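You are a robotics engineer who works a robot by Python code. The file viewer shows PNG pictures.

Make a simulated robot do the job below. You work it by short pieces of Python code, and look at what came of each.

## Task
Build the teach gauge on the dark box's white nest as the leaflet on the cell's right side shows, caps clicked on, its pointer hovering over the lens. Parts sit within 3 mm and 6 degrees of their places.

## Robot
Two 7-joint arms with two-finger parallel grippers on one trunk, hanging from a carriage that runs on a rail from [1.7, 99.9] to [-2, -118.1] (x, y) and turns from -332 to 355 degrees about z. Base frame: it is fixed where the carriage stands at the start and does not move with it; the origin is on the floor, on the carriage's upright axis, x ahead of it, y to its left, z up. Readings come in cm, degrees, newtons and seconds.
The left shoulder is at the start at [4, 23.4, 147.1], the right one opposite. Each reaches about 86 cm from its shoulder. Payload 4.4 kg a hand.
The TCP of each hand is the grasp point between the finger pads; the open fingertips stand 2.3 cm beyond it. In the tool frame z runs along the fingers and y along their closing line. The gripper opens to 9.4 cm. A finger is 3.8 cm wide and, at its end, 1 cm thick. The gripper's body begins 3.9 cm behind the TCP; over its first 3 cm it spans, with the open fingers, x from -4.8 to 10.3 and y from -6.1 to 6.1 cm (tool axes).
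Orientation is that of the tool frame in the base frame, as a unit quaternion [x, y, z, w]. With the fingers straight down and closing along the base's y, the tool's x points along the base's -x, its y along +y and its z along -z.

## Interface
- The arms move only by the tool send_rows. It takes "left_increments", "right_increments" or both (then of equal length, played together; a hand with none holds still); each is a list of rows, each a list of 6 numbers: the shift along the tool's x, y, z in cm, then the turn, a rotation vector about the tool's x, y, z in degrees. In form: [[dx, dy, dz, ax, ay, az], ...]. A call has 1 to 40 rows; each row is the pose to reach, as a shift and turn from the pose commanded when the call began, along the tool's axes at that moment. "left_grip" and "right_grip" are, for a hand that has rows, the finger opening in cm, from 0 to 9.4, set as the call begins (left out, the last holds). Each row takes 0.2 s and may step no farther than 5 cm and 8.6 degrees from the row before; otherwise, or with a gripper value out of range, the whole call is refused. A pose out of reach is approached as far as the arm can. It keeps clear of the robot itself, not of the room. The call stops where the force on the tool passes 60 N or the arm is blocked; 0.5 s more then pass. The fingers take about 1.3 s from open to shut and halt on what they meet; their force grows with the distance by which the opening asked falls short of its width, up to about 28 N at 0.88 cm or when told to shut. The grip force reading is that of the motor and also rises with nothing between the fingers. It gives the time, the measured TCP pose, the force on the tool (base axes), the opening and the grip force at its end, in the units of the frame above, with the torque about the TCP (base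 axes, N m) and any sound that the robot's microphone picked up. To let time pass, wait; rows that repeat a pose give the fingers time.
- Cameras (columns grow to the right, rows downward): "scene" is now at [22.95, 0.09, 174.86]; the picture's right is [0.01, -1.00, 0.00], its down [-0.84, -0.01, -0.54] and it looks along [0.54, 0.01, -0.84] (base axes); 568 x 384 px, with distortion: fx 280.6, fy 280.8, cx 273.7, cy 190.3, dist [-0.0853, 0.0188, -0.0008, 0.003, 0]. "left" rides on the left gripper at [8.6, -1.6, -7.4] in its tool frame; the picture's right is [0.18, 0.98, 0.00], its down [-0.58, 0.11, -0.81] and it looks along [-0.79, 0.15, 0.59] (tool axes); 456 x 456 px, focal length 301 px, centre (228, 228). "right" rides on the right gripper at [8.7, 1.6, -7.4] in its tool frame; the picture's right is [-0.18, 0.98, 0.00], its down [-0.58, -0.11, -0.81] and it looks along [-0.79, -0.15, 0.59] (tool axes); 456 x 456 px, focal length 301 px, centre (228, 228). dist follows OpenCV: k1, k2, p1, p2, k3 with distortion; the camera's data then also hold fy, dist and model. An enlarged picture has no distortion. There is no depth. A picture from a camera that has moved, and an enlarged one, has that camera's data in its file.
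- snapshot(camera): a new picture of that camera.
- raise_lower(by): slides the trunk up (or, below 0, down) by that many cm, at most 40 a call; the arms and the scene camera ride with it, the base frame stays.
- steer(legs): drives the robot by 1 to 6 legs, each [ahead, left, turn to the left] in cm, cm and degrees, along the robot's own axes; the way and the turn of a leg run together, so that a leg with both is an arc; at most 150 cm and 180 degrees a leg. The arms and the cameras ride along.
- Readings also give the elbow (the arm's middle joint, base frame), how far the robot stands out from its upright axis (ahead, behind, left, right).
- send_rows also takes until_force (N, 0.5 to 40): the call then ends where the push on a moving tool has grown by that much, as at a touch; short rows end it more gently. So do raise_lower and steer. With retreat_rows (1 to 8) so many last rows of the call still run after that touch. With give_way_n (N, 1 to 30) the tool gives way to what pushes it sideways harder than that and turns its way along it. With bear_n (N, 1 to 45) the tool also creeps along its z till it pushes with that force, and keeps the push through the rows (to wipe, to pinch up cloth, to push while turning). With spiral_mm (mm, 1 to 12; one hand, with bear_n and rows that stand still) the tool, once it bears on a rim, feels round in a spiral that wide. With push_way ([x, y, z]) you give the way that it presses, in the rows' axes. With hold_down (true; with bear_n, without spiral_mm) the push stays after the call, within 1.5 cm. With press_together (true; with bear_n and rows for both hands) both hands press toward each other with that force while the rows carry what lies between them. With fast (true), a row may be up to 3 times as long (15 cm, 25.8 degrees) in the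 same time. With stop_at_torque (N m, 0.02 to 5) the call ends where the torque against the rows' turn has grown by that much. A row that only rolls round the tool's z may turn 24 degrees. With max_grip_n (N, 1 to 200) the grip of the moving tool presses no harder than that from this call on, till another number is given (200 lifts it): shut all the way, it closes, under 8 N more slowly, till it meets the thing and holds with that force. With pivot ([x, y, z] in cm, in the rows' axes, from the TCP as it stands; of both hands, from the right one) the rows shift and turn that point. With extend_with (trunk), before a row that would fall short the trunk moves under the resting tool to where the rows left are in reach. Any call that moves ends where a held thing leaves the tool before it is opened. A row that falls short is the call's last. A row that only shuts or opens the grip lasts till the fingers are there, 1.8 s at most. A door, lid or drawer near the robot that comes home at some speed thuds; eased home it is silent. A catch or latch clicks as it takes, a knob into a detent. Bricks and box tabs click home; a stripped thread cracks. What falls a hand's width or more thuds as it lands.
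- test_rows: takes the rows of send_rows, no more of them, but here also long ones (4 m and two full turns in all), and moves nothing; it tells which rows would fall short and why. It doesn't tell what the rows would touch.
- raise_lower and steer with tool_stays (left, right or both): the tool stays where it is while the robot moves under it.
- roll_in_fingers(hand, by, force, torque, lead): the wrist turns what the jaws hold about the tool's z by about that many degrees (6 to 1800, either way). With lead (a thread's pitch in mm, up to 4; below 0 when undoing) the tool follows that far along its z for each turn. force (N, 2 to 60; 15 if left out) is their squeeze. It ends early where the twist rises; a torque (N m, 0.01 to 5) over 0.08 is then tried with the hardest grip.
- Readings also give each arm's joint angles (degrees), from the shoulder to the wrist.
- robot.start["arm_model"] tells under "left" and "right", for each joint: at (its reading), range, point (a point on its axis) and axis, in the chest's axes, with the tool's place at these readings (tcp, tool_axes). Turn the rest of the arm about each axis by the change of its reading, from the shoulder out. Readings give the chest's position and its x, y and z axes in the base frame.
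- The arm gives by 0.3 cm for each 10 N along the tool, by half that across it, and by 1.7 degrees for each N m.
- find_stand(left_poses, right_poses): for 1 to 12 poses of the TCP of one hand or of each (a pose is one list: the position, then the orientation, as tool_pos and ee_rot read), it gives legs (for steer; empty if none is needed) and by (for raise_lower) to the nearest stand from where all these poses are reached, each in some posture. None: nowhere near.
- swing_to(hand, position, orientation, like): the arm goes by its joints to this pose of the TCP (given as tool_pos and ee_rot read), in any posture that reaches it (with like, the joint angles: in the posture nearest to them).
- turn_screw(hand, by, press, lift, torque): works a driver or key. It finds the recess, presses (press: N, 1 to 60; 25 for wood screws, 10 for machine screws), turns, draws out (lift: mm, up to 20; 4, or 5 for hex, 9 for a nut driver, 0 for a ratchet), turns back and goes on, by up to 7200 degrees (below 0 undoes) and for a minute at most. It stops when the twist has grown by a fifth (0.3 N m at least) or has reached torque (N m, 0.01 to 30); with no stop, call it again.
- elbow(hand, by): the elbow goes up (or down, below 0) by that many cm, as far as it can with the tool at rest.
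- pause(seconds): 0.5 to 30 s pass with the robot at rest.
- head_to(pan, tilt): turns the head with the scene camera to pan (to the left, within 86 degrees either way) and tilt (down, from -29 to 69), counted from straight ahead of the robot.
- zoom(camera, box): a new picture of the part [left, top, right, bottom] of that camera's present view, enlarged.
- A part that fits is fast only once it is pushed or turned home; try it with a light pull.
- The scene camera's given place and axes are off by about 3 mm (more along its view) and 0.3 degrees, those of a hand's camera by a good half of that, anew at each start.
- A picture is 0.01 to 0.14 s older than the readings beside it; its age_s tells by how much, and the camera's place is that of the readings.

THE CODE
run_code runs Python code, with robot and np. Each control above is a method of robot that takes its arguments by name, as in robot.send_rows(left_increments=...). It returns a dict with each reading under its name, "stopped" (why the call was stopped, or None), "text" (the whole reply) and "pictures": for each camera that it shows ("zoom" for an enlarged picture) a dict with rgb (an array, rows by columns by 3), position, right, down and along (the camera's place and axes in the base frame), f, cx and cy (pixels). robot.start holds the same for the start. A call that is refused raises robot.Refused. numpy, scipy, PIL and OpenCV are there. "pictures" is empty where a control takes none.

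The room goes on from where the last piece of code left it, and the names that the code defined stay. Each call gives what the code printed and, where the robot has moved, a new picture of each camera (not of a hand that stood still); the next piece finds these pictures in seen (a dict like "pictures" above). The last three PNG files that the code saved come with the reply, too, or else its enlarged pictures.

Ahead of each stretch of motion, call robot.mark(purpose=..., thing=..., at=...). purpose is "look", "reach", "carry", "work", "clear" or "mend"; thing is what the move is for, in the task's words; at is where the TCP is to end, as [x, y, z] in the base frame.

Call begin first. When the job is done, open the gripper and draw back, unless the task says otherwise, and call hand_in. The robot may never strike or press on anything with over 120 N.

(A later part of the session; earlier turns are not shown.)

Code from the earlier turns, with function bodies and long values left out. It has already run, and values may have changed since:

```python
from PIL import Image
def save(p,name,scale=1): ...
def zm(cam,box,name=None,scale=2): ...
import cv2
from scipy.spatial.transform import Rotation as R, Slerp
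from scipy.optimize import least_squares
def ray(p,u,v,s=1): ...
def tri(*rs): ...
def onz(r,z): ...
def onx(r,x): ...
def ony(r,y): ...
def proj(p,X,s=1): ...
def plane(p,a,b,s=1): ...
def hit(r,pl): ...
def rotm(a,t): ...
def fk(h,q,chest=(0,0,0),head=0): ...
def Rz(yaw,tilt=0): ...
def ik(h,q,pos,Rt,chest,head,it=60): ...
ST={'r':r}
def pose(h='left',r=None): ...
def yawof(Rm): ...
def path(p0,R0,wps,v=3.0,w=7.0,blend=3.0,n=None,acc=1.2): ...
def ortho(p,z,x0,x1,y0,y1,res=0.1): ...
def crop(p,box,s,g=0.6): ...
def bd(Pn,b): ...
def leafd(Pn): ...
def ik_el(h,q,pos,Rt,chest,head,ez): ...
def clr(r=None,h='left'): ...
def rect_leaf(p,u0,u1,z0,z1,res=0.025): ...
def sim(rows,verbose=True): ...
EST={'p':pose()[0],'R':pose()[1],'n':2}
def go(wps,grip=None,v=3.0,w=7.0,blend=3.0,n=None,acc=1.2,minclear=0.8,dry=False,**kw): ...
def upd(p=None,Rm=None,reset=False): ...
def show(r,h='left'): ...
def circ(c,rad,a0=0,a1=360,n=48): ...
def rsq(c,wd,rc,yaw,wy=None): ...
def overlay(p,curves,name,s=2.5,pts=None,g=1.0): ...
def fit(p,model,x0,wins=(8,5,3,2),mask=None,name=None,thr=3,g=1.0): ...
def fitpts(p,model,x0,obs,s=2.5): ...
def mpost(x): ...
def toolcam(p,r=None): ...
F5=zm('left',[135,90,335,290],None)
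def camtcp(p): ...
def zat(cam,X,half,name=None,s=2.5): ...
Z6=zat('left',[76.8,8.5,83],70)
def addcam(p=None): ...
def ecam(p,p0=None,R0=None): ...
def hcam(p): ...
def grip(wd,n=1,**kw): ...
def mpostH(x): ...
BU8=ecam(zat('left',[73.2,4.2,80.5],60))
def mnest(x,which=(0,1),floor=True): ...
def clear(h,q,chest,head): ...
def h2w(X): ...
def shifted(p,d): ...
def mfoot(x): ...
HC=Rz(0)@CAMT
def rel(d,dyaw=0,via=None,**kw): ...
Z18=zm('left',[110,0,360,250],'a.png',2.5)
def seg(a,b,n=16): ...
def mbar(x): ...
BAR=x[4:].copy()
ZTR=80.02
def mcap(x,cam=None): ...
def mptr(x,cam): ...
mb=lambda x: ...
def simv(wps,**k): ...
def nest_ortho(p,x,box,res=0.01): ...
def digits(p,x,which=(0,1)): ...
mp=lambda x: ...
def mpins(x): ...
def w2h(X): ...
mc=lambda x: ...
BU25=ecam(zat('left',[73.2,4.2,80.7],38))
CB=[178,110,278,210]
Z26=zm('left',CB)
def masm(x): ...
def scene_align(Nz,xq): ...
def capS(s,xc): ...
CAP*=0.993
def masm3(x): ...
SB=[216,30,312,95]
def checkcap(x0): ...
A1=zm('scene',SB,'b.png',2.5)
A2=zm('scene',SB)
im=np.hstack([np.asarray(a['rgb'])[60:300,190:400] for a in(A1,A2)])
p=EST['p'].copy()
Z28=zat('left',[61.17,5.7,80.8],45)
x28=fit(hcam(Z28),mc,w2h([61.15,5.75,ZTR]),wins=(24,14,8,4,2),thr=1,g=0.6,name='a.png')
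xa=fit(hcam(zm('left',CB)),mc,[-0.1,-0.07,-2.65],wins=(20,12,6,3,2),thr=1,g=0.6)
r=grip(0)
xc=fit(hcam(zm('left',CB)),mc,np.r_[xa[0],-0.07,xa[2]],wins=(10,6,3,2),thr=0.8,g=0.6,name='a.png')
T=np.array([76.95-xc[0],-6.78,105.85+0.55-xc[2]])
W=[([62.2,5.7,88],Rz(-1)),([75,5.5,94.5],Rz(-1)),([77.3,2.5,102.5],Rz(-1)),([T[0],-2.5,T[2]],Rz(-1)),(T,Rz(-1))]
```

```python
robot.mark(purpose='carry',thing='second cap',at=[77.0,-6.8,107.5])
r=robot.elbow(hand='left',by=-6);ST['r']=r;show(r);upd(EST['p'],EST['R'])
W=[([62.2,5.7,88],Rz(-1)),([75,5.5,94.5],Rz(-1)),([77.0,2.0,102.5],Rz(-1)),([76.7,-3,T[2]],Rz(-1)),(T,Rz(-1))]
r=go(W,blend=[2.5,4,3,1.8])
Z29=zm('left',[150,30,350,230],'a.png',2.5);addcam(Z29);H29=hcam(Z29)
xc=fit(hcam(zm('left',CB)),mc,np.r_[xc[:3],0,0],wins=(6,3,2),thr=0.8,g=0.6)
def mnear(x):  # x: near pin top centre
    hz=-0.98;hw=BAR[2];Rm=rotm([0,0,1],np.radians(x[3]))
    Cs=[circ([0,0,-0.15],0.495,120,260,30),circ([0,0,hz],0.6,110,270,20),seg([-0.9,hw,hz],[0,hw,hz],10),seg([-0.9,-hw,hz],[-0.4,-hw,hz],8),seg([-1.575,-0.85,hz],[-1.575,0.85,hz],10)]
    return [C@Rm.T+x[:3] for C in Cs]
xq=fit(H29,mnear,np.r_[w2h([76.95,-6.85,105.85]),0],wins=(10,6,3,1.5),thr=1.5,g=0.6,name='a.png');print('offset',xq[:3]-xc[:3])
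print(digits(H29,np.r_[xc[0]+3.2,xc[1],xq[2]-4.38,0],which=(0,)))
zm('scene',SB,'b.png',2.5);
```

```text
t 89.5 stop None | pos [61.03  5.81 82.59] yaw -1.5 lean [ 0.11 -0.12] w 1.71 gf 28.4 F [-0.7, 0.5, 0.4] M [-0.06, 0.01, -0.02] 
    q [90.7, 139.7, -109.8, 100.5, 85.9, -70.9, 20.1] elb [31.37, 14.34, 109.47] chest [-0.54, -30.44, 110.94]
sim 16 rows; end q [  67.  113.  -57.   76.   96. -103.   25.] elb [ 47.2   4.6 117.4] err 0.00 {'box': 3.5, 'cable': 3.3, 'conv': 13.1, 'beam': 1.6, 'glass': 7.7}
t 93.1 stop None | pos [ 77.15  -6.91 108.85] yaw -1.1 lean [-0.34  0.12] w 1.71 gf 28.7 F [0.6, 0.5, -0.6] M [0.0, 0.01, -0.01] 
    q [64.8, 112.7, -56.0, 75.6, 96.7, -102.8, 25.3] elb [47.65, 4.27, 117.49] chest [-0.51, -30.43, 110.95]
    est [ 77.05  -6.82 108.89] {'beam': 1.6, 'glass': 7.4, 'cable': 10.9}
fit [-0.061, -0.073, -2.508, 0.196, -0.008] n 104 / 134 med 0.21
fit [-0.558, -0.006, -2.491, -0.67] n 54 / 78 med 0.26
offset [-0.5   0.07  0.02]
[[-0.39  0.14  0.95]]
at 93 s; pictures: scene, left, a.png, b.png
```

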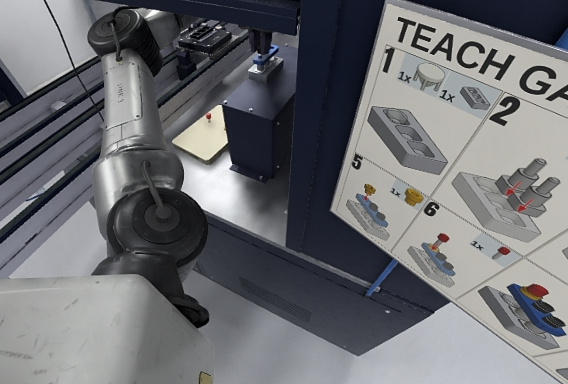

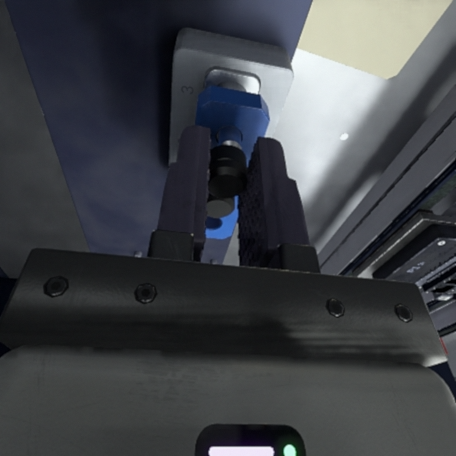

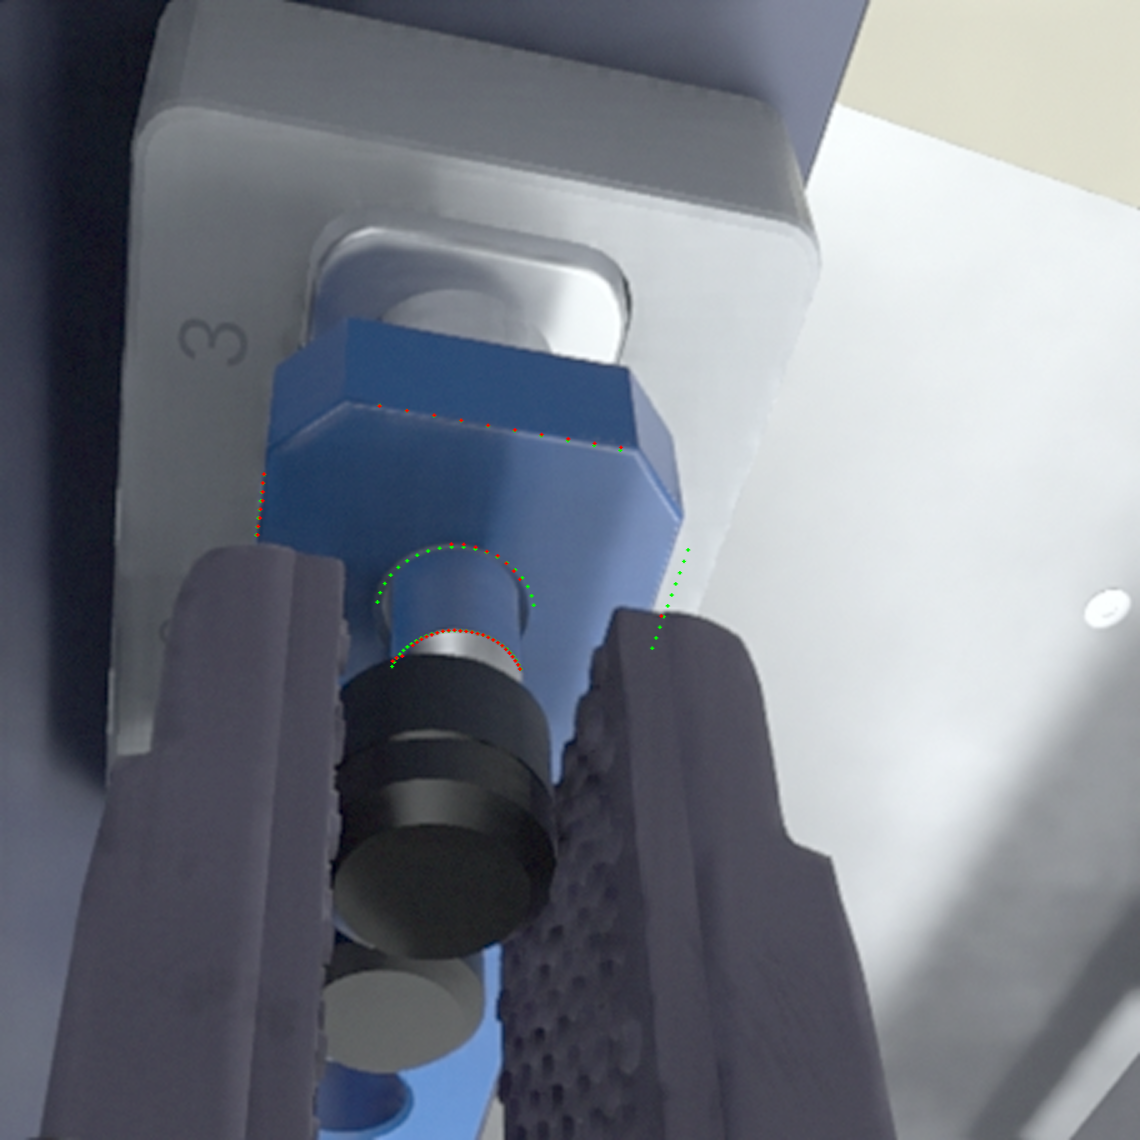

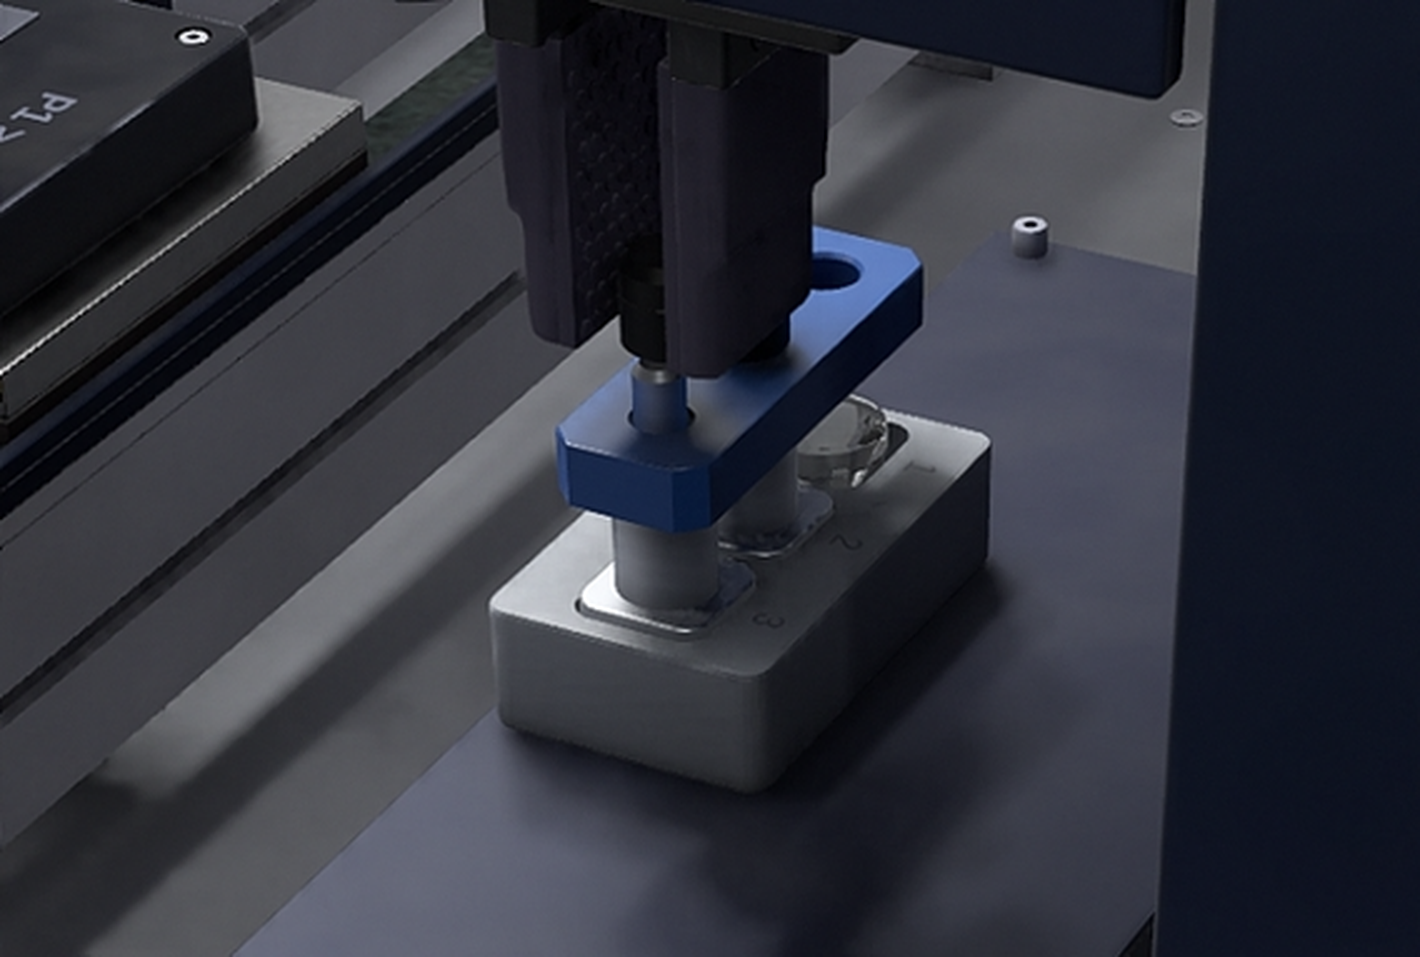

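```python
def mnear2(x):
    Rm=rotm([0,0,1],np.radians(x[3]))
    return mnear(x)+[C@Rm.T+x[:3] for C in [circ([3.2,0,-0.9+CAP[1]],CAP[2],-40,240,40),seg([-1.6,-0.85,-2.16],[-1.6,0.85,-2.16],10)]]
for zz in(-2.85,-2.95,-3.05):
    s=(zz-HC[2])/(xq[2]-HC[2]);x0=np.r_[HC+(xq[:3]-HC)*s,0]
    x=fit(H29,mnear2,x0,wins=(5,3,2,1.5),thr=1.5,g=0.6,name='a.png');print('offset',x[:3]-xc[:3],digits(H29,np.r_[xc[0]+3.2,xc[1],x[2]-4.38,0],which=(0,)))
```

```text
fit [-0.26, 0.017, -2.925, 0.434] n 89 / 128 med 0.43
offset [-0.2   0.09 -0.42] [[-0.15  0.13  0.96]]
fit [-0.258, 0.017, -2.927, 0.44] n 90 / 128 med 0.40
offset [-0.2   0.09 -0.42] [[-0.15  0.13  0.96]]
fit [-0.256, 0.017, -2.928, 0.453] n 93 / 128 med 0.45
offset [-0.2   0.09 -0.42] [[-0.15  0.13  0.96]]
at 93 s; pictures: a.png
```

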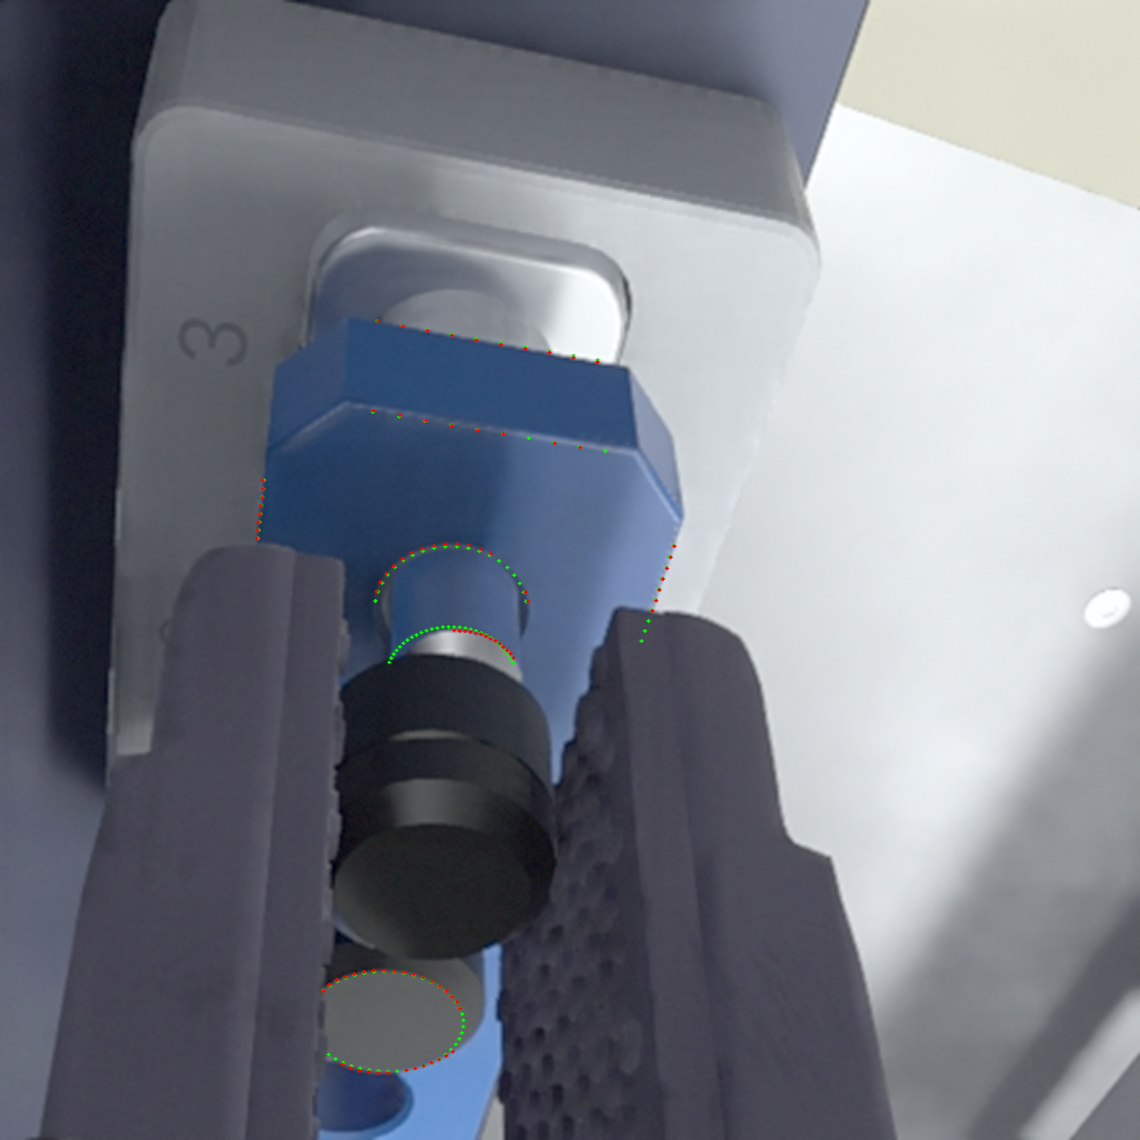

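```python
robot.mark(purpose='work',thing='second cap',at=[76.9,-6.75,107.5])
z0=EST['p'][2]
r=rel([-0.14,0.08,-2.1],0,via=[[-0.14,0.08,-0.12]],v=0.2,acc=0.2,blend=0.03,until_force=12)
print('sank',z0-r['left_tool_pos'][2])
A1=zm('scene',SB,'b.png',2.5)
zm('left',[150,30,350,230],'a.png',2.5)
c_=fit(hcam(zm('left',CB)),mc,xc,wins=(10,6,3,2),thr=0.8,g=0.6)
```

```text
sim 11 rows; end q [ 66. 114. -61.  77.  98. -99.  26.] elb [ 47.1   4.8 117.4] err 0.00 {'beam': 1.5, 'glass': 7.4, 'cable': 10.3}
t 96.0 stop stopped in row 11 (left hand): the force on the tool changed by as much as was asked; the commanded pose now lies on the row's line, as far along as the tool got | pos [ 76.88  -6.83 107.54] yaw -1.0 lean [-0.23  0.12] w 1.71 gf 28.1 F [-1.0, 0.5, 2.6] M [-0.03, -0.02, 0.0] 
    q [65.7, 113.7, -59.2, 77.3, 97.5, -100.4, 25.7] elb [46.89, 4.96, 117.86] chest [-0.42, -30.4, 110.97]
    {'heard': 'snap', 'stopped in row 11 (left hand)': "the force on the tool changed by as much as was asked; the commanded pose now lies on the row's line, as far along as the tool got"}
    est [ 76.88  -6.83 107.54] {'beam': 1.8, 'glass': 7.5, 'cable': 10.4}
sank 1.3535717131379243
fit [-0.076, -0.069, -2.494, 0.415, 0.072] n 103 / 134 med 0.25
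at 96 s; pictures: scene, left, b.png, a.png
```

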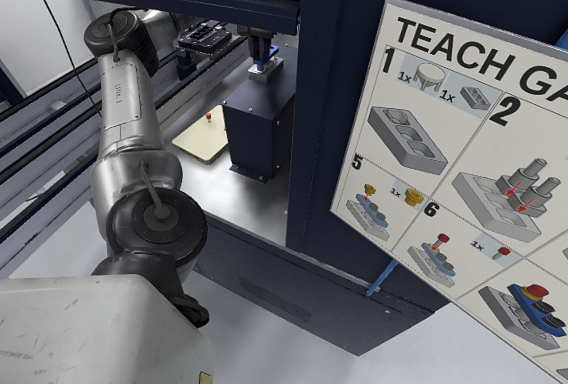

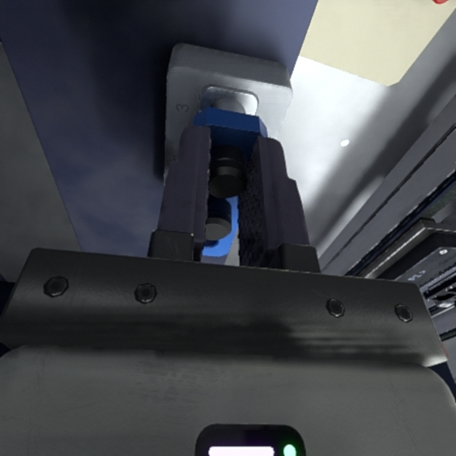

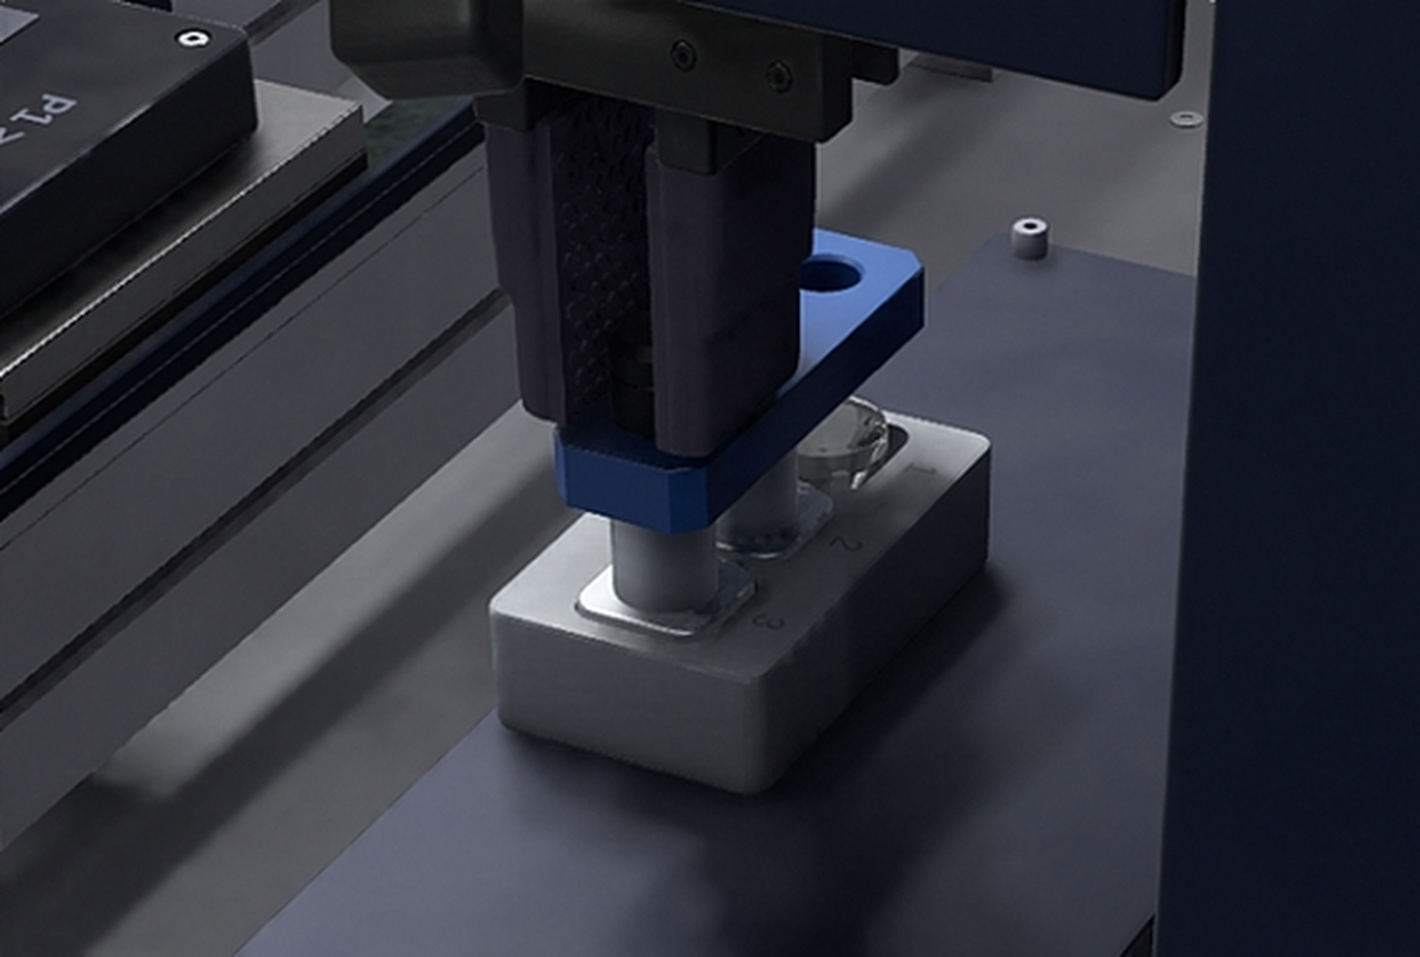

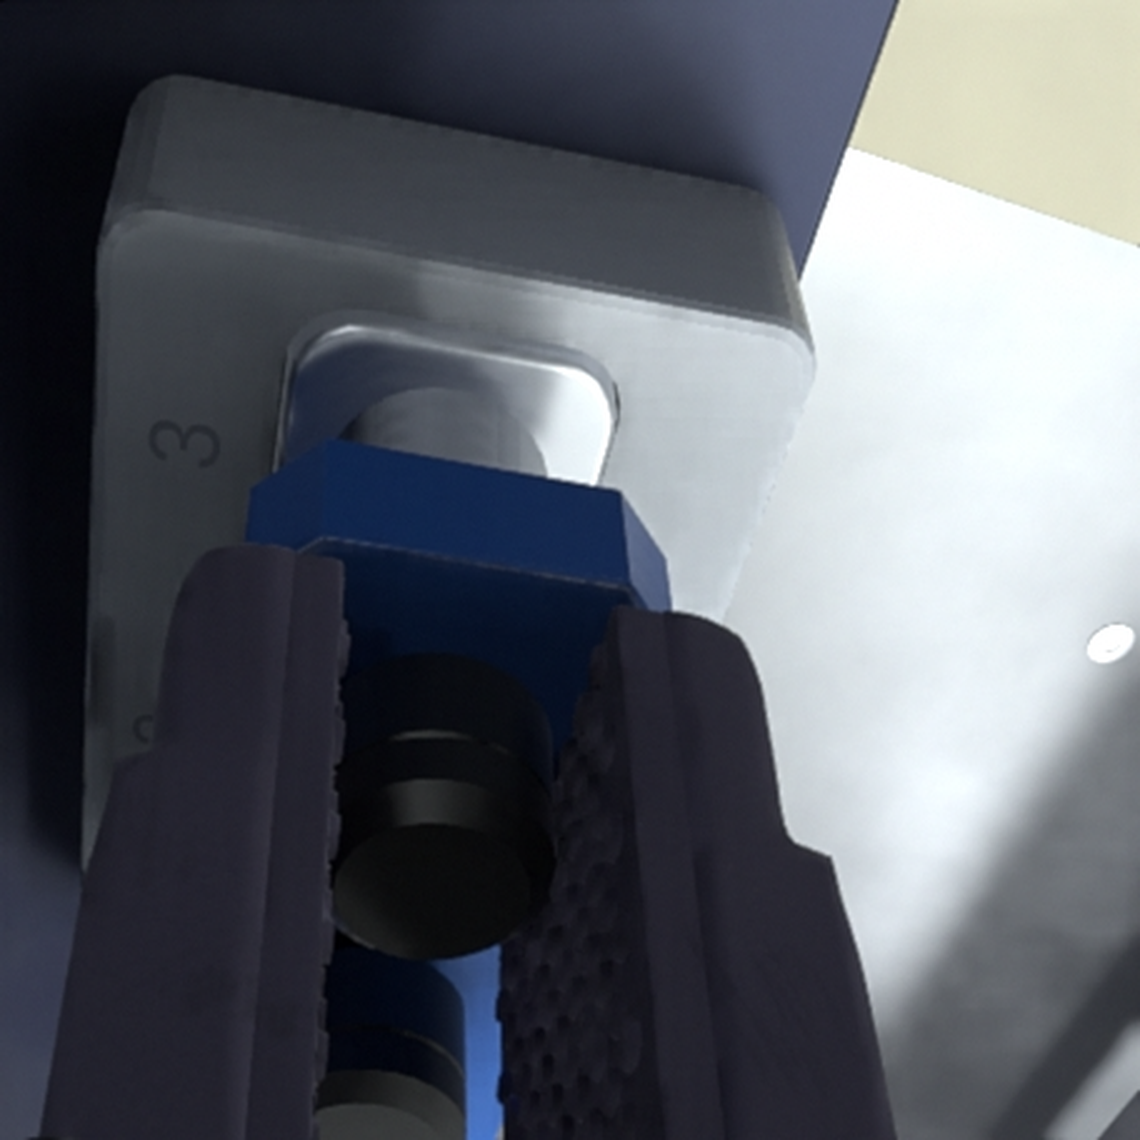

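```python
r=rel([0,0,0.36],0,v=0.18,acc=0.18,until_force=8)
A2=zm('scene',SB)
im=np.hstack([np.asarray(a['rgb'])[60:300,190:400] for a in(A1,A2)])
Image.fromarray((255*(im/255.)**0.6).astype('uint8')).resize((1470,840),Image.LANCZOS).save('b.png')
save(BU8,'a.png',2.5);save(BU25,'c.png',2.5)
```

```text
sim 2 rows; end q [  66.  114.  -59.   77.   98. -101.   26.] elb [ 47.1   4.8 117.7] err 0.00 {'beam': 1.7, 'glass': 7.4, 'cable': 10.3}
t 96.6 stop None | pos [ 76.85  -6.78 107.48] yaw -1.1 lean [-0.34  0.23] w 1.71 gf 27.9 F [-0.2, -0.6, 0.0] M [0.01, 0.0, -0.02] 
    q [65.5, 113.5, -58.8, 77.0, 97.4, -100.7, 25.6] elb [47.25, 4.68, 117.66] chest [-0.47, -30.41, 110.98]
    est [ 76.87  -6.81 107.69] {'beam': 1.8, 'glass': 7.5, 'cable': 10.5}
at 97 s; pictures: scene, b.png, a.png, c.png
```

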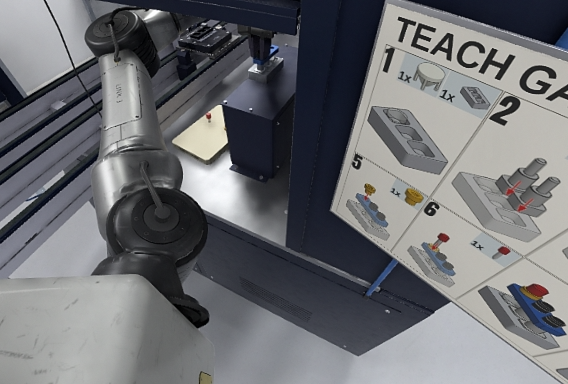

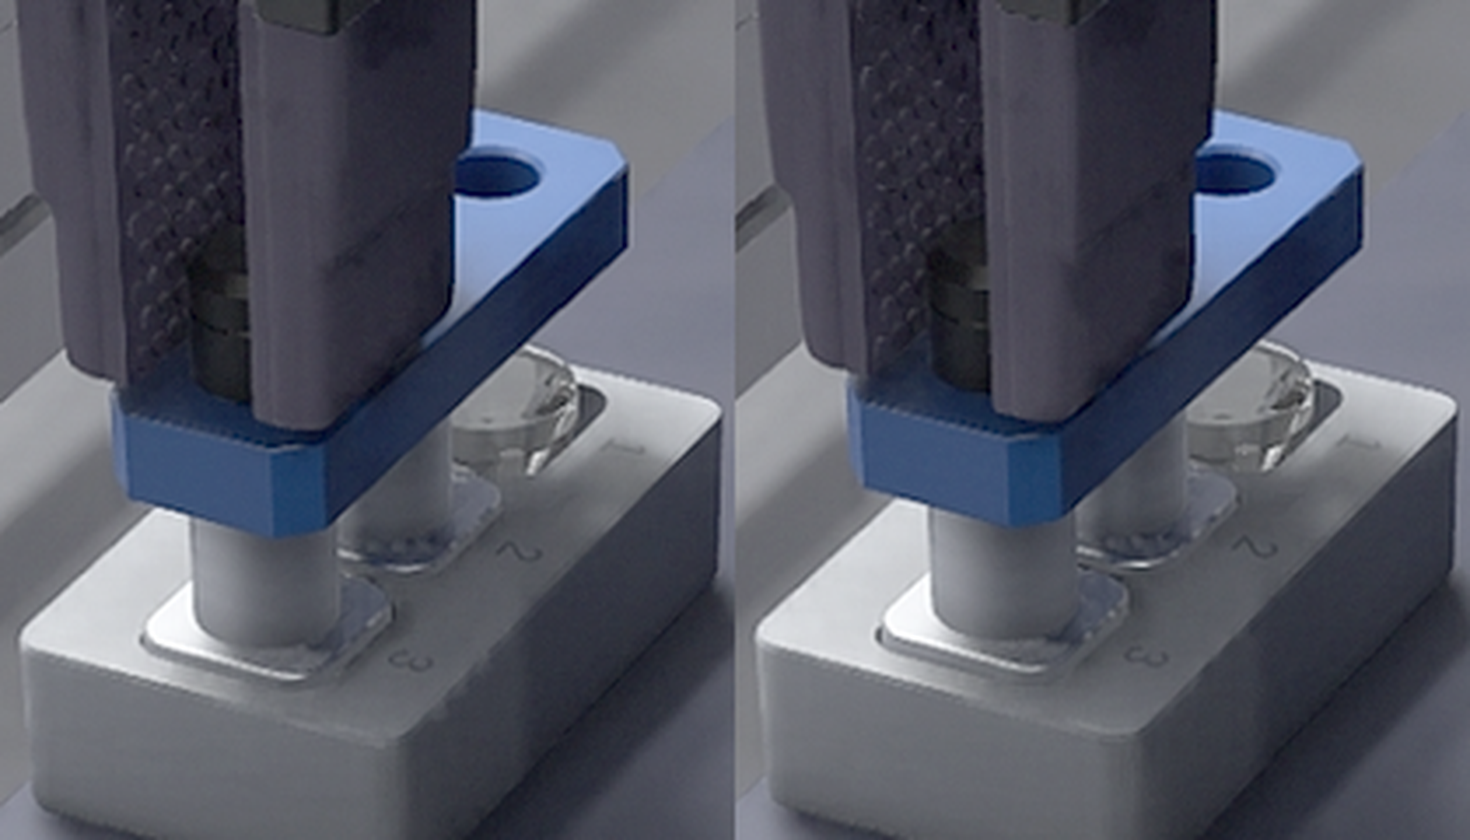

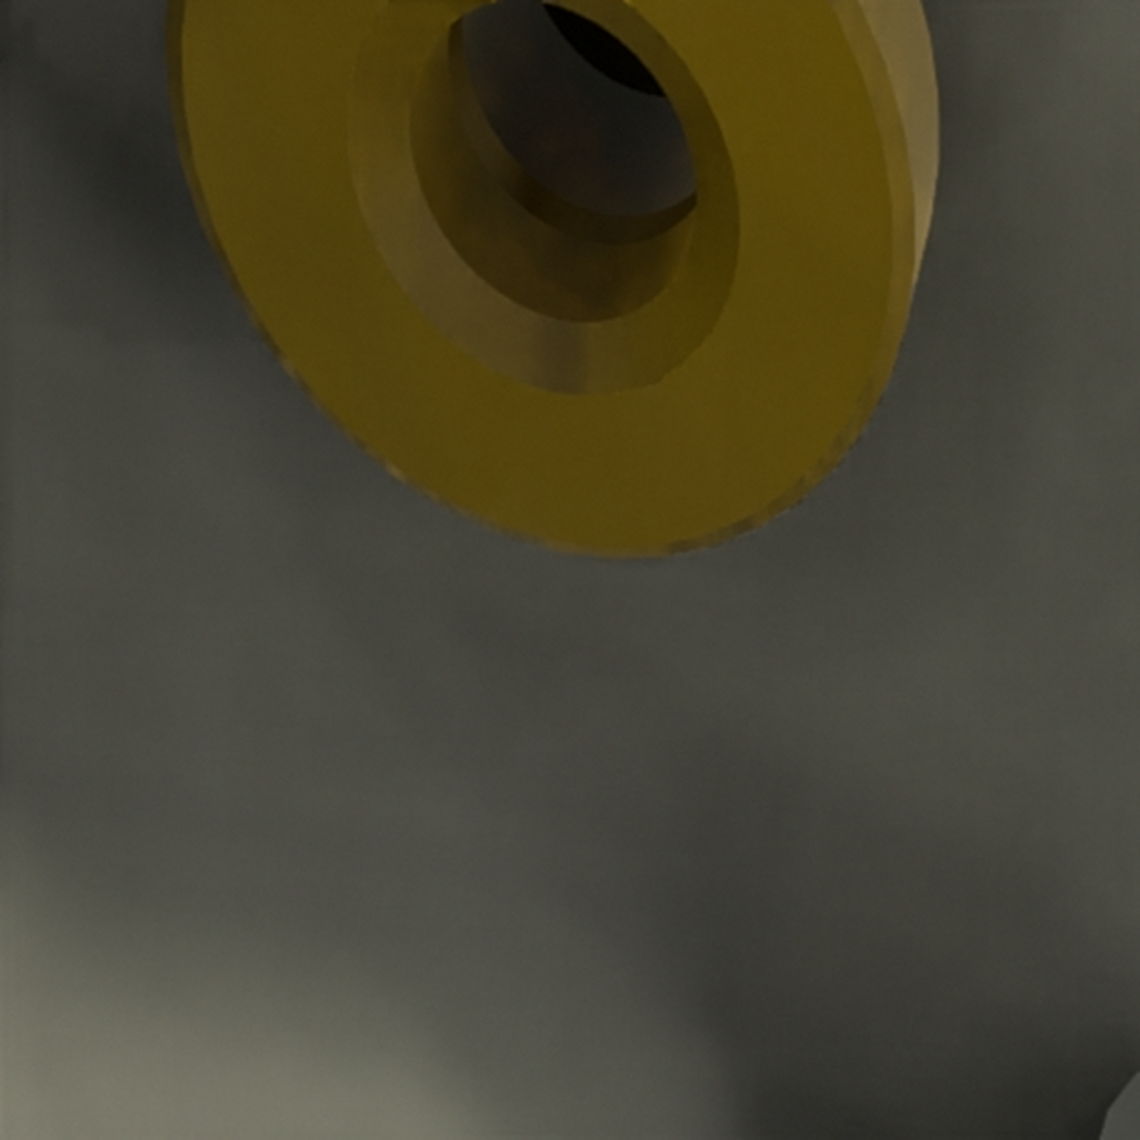

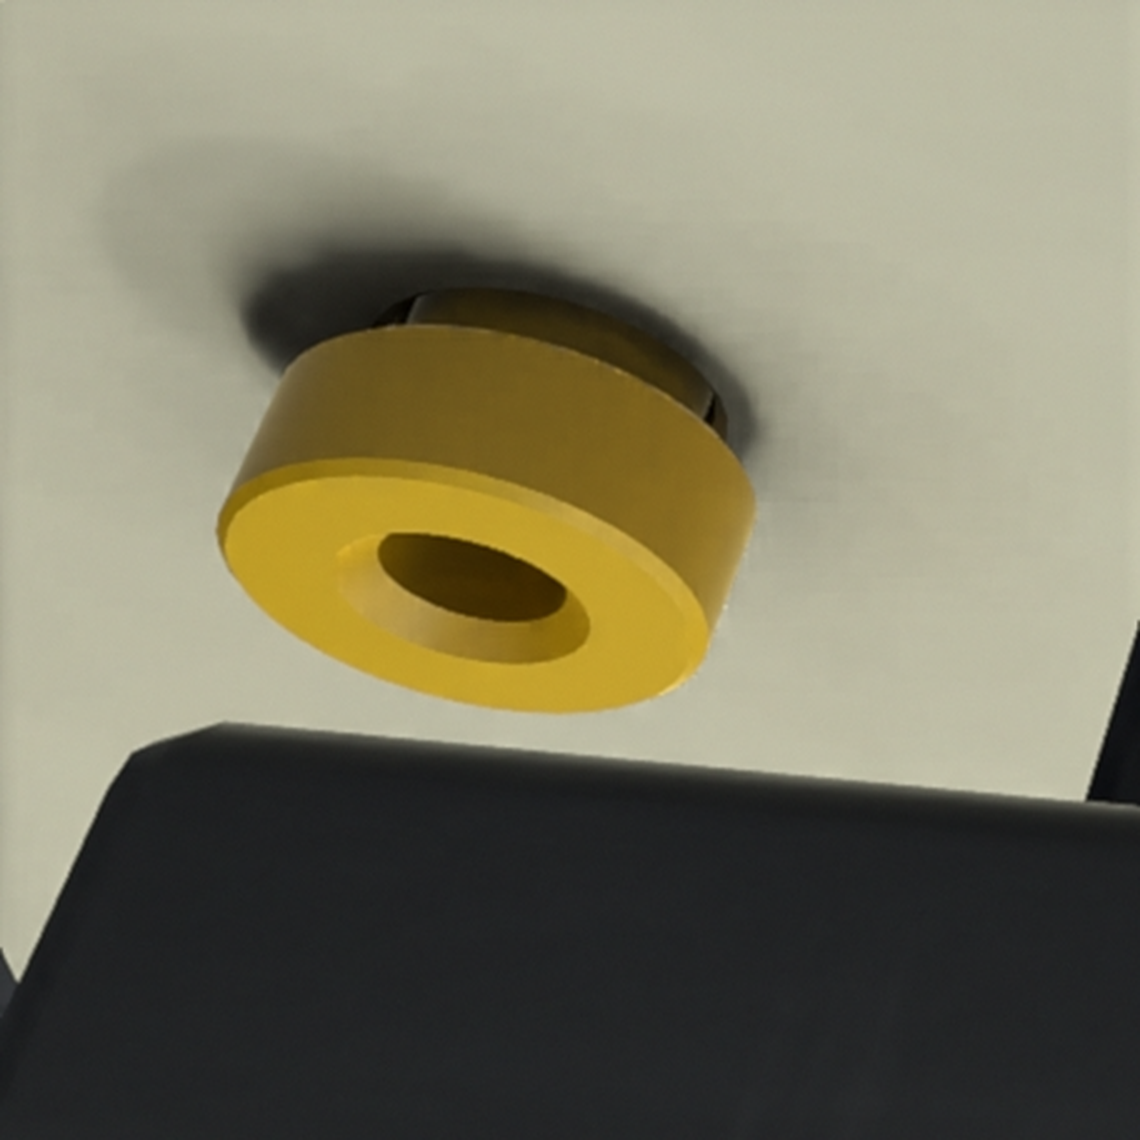

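```python
def shift(a,b,box):
    x0,y0,x1,y1=box;g=lambda p:cv2.resize(np.asarray(p['rgb']).astype('float32').mean(2),None,fx=6,fy=6,interpolation=cv2.INTER_CUBIC)
    m=cv2.matchTemplate(g(b)[(y0-8)*6:(y1+8)*6,(x0-8)*6:(x1+8)*6],g(a)[y0*6:y1*6,x0*6:x1*6],cv2.TM_CCOEFF_NORMED);i,j=np.unravel_index(m.argmax(),m.shape);return round(j/6-8,2),round(i/6-8,2)
for nm,bx in dict(finger=(205,140,228,170),bar=(220,192,290,216),foot=(232,228,290,250),nest=(192,230,222,296)).items():print(nm,shift(A1,A2,bx))
r=rel([0,0,-0.18],0,v=0.18,acc=0.18,until_force=5)
robot.mark(purpose='clear',thing='second cap',at=[72.8,-6.7,108])
r=grip(3.6);upd()
obs=[(hcam(F5),3.63,(280,196),(838,289)),(hcam(Z18),4.61,(278,558),(838,649)),(hcam(Z26),1.72,(364,210),(915,300)),(hcam(Z6),3.03,(273,666),(941,773))]
f=lambda x:np.concatenate([np.r_[proj(p,[x[0],x[1]-w_/2-x[3],x[2]],2.5)-a,proj(p,[x[0],x[1]+w_/2+x[3],x[2]],2.5)-b]/p['f'] for p,w_,a,b in obs])
print('finger corner',least_squares(f,[-1.6,0,-2.3,0.05]).x)
def mbush(x,cam=None):  # x: flange bottom centre, ro,h,rc,ri
    c=np.array(x[:3]);ro,h,rc,ri=x[3:7]
    Rm=R.from_rotvec([x[7],x[8],0],degrees=True).as_matrix() if len(x)>7 else np.eye(3)
    d=(HC if cam is None else cam['position'])-c;a=np.degrees(np.arctan2(d[1],d[0]))
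    return [C@Rm.T+c for C in [circ([0,0,h],ro-0.05),circ([0,0,h],rc),circ([0,0,h-(rc-ri)],ri,a+80,a+280,30),circ([0,0,0.03],ro,a-80,a+80,30),circ([0,0,h-0.05],ro,a-100,a+100,30)]]
x=fitpts(BU25,lambda x:mbush(np.r_[x[:3],1.15,x[3:]],BU25),[73.2,4.2,80.4,0.75,0.57,0.43],{0:[(370,476),(520,502),(640,560),(695,650),(226,540),(300,630),(430,692),(560,713)],1:[(590,625),(510,663),(420,645),(339,560)],2:[(500,621),(420,600),(378,550),(567,598)],3:[(440,324),(560,350),(690,412),(320,347)],4:[(370,459),(520,487),(680,585),(250,485)]})
x=fit(BU25,lambda x:mbush(np.r_[x[:3],1.15,x[3:]],BU25),x,wins=(3,2),name='a.png');BUSH=np.r_[1.15,x[3:]];XB=x[:3]
p=EST['p'].copy()
W=[([p[0]-0.8,p[1],p[2]+0.45],Rz(-1)),([72.6,-6.7,107.9],Rz(-1)),([72.5,-1,103.5],Rz(-1)),([73,4.6,99],Rz(-1)),([73.3,4.35,86],Rz(-1))]
simv(W,blend=[0.4,0.9,2,2.5],acc=0.8)
```

```text
finger (np.float64(1.5), np.float64(-2.5))
bar (np.float64(1.33), np.float64(-2.67))
foot (np.float64(0.83), np.float64(-2.33))
nest (np.float64(0.17), np.float64(-1.33))
sim 2 rows; end q [  66.  114.  -60.   78.   98. -100.   26.] elb [ 47.    4.9 117.6] err 0.00 {'beam': 1.7, 'glass': 7.4, 'cable': 10.2}
t 97.3 stop None | pos [ 76.89  -6.83 107.55] yaw -1.0 lean [-0.34  0.12] w 1.71 gf 28.1 F [0.1, 0.1, 0.1] M [-0.05, -0.03, 0.0] 
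    q [65.6, 113.6, -59.1, 77.1, 97.5, -100.5, 25.6] elb [46.98, 4.73, 117.69] chest [-0.45, -30.41, 110.99]
    est [ 76.87  -6.81 107.52] {'beam': 1.8, 'glass': 7.5, 'cable': 10.5}
t 98.2 stop None | pos [ 76.89  -6.83 107.56] yaw -1.0 lean [-0.34  0.12] w 3.61 gf 0.1 F [0.0, 0.8, 0.0] M [-0.01, -0.01, 0.04] 
    q [65.6, 113.6, -59.1, 77.1, 97.5, -100.5, 25.6] elb [46.98, 4.73, 117.69] chest [-0.46, -30.41, 110.98]
    {'left_mean force': [0.07, -0.02, 0.49], 'right_mean force': [-0.46, 0.04, 0.0]}
finger corner [-1.71 -0.06 -2.28  0.08]
fitpts [74.148, 3.468, 79.322, 0.93, 0.6, 0.452] rms 1.72
fit [74.123, 3.469, 79.326, 0.951, 0.608, 0.447] n 176 / 186 med 0.21
[ 76.3  -6.8 107.9] -1 [  66.  115.  -59.   79.   98. -100.   27.] [ 46.6   5.3 117.8] {'beam': 1.4, 'glass': 7.3, 'cable': 9.9}
[ 74.8  -6.8 108. ] -1 [  67.  117.  -61.   83.   99. -100.   28.] [ 45.4   6.2 118.1] {'beam': 1.0, 'glass': 7.1, 'cable': 8.9}
[ 72.9  -6.6 107.8] -1 [ 69. 120. -63.  88. 100. -99.  30.] [ 43.8   7.4 118.3] {'beam': 0.4, 'glass': 6.6, 'cable': 7.8}
[ 72.6  -4.5 106.2] -1 [ 70. 122. -67.  88. 100. -97.  27.] [ 42.7   8.2 118.1] {'beam': 0.9, 'glass': 7.0, 'cable': 7.0}
[ 72.5  -2.2 104.4] -1 [ 72. 124. -71.  87. 100. -94.  24.] [ 41.9   8.9 117.7] {'beam': 1.6, 'cable': 6.6, 'glass': 7.6}
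[ 72.6   0.1 102.6] -1 [ 73. 125. -75.  85. 100. -92.  21.] [ 41.3   9.3 117.3] {'beam': 2.5, 'cable': 6.3, 'glass': 8.4}
[ 72.8   2.3 100.8] -1 [ 74. 125. -79.  82.  99. -90.  17.] [ 40.9   9.6 116.8] {'beam': 3.1, 'cable': 6.1, 'glass': 9.2}
[73.   4.1 98.8] -1 [ 76. 125. -83.  80.  99. -87.  15.] [ 40.8   9.8 116.1] {'beam': 3.8, 'cable': 5.9, 'glass': 10.2}
[73.1  4.5 96.1] -1 [ 77. 125. -87.  80.  98. -84.  14.] [ 40.9   9.9 115.3] {'beam': 4.6, 'cable': 5.9, 'box': 9.5}
[73.1  4.5 93.2] -1 [ 79. 124. -92.  80.  98. -80.  14.] [ 41.2   9.8 114.4] {'beam': 5.3, 'cable': 5.8, 'box': 7.1}
[73.2  4.4 90.3] -1 [ 81. 123. -97.  79.  98. -77.  14.] [ 41.7   9.6 113.5] {'box': 4.9, 'cable': 5.9, 'beam': 6.1}
[73.2  4.4 88.2] -1 [  82.  122. -100.   78.   98.  -74.   14.] [ 42.1   9.4 112.8] {'box': 3.5, 'cable': 6.0, 'beam': 6.7}
[73.3  4.4 86.7] -1 [  83.  122. -103.   78.   98.  -72.   14.] [ 42.4   9.2 112.3] {'box': 2.8, 'cable': 6.1, 'beam': 7.1}
[73.3  4.4 86. ] -1 [  84.  121. -104.   78.   98.  -72.   14.] [ 42.5   9.1 112.1] {'box': 2.5, 'cable': 6.2, 'beam': 7.4}
at 98 s; pictures: scene, left, a.png
```

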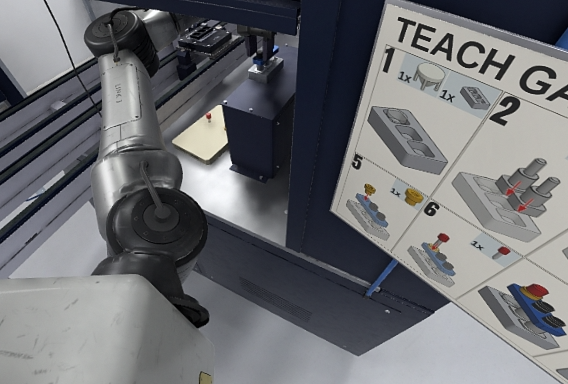

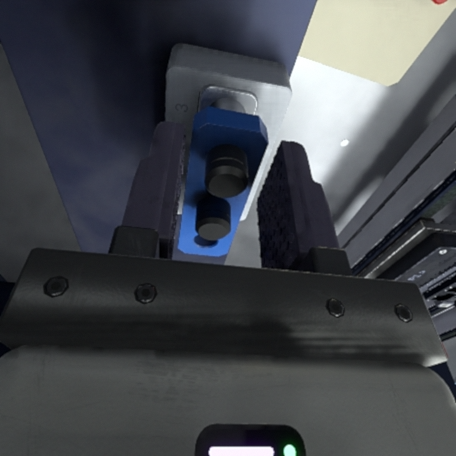

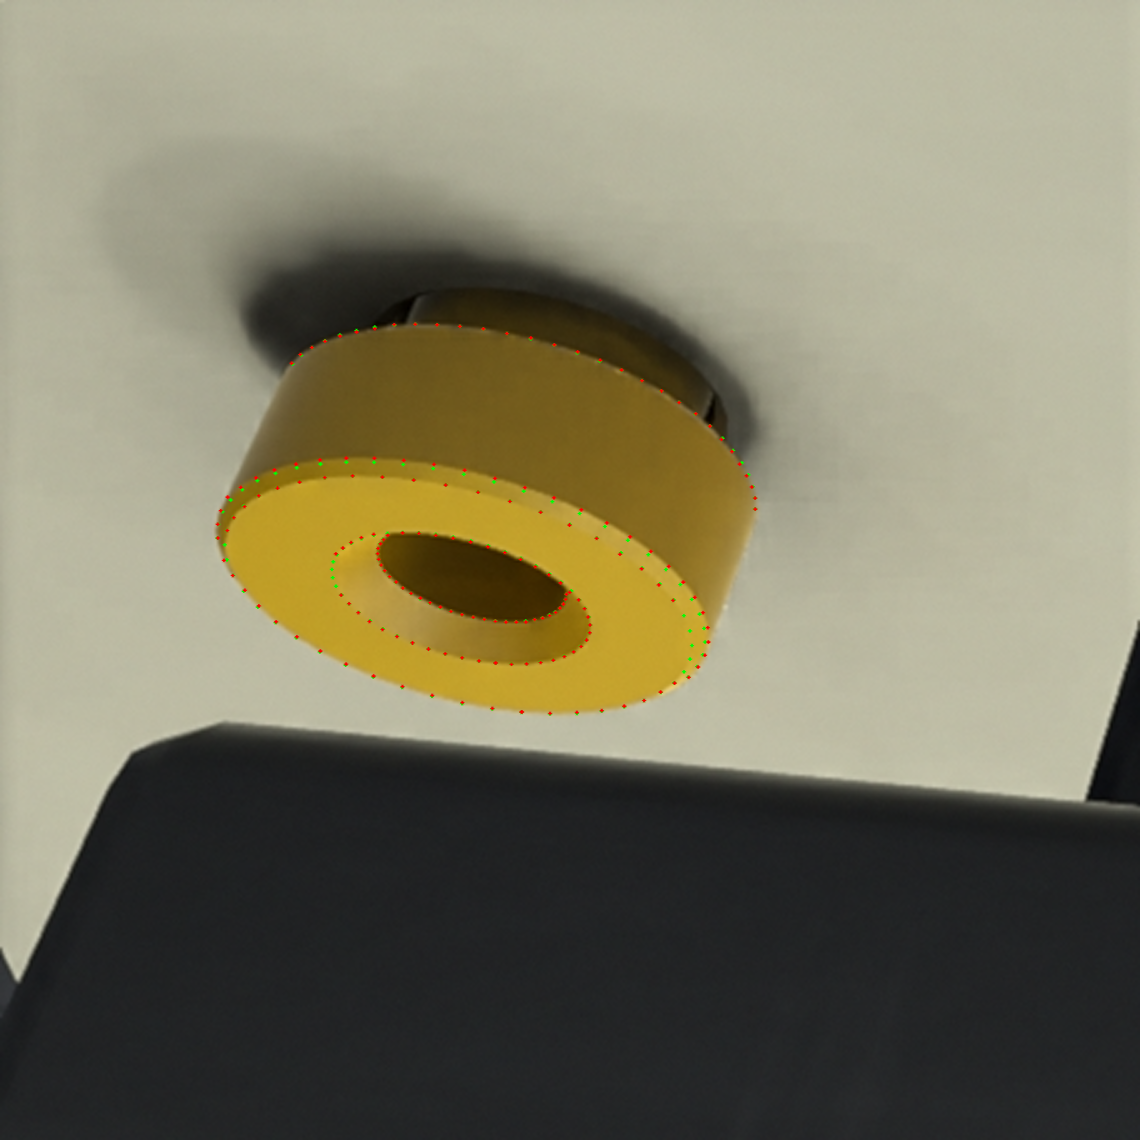

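```python
robot.mark(purpose='reach',thing='yellow bush',at=[72.9,4.3,82.8])
W=[([p[0]+0.9,p[1],109.35],Rz(-1)),([79,-3,109.15],Rz(-1)),([78.5,4.2,101.5],Rz(-1)),([73.3,4.5,92],Rz(-1)),([72.9,4.3,86],Rz(-1))]
r=go(W,blend=[0.5,2,3,3],acc=0.8)
Z30=zat('left',[72.8,4.15,80.9],45,'a.png');addcam(Z30);H30=hcam(Z30);E30=ecam(Z30)
zm('scene',SB,'b.png',2.5);
```

```text
sim 15 rows; end q [  81.  122. -104.   79.   99.  -70.   14.] elb [ 42.4   9.2 112.9] err 0.00 {'beam': 1.5, 'glass': 7.3, 'cable': 6.0, 'box': 2.5}
t 101.5 stop None | pos [73.08  4.48 85.98] yaw -1.1 lean [ 0.34 -0.  ] w 3.61 gf 0.1 F [0.4, -0.1, -0.2] M [-0.01, 0.02, -0.01] 
    q [76.7, 120.9, -103.3, 78.2, 102.6, -67.1, 12.8] elb [42.6, 8.86, 113.97] chest [-0.46, -30.41, 110.98]
    est [72.99  4.39 85.99] {'box': 2.4, 'beam': 5.3, 'cable': 6.5}
at 102 s; pictures: scene, left, a.png, b.png
```

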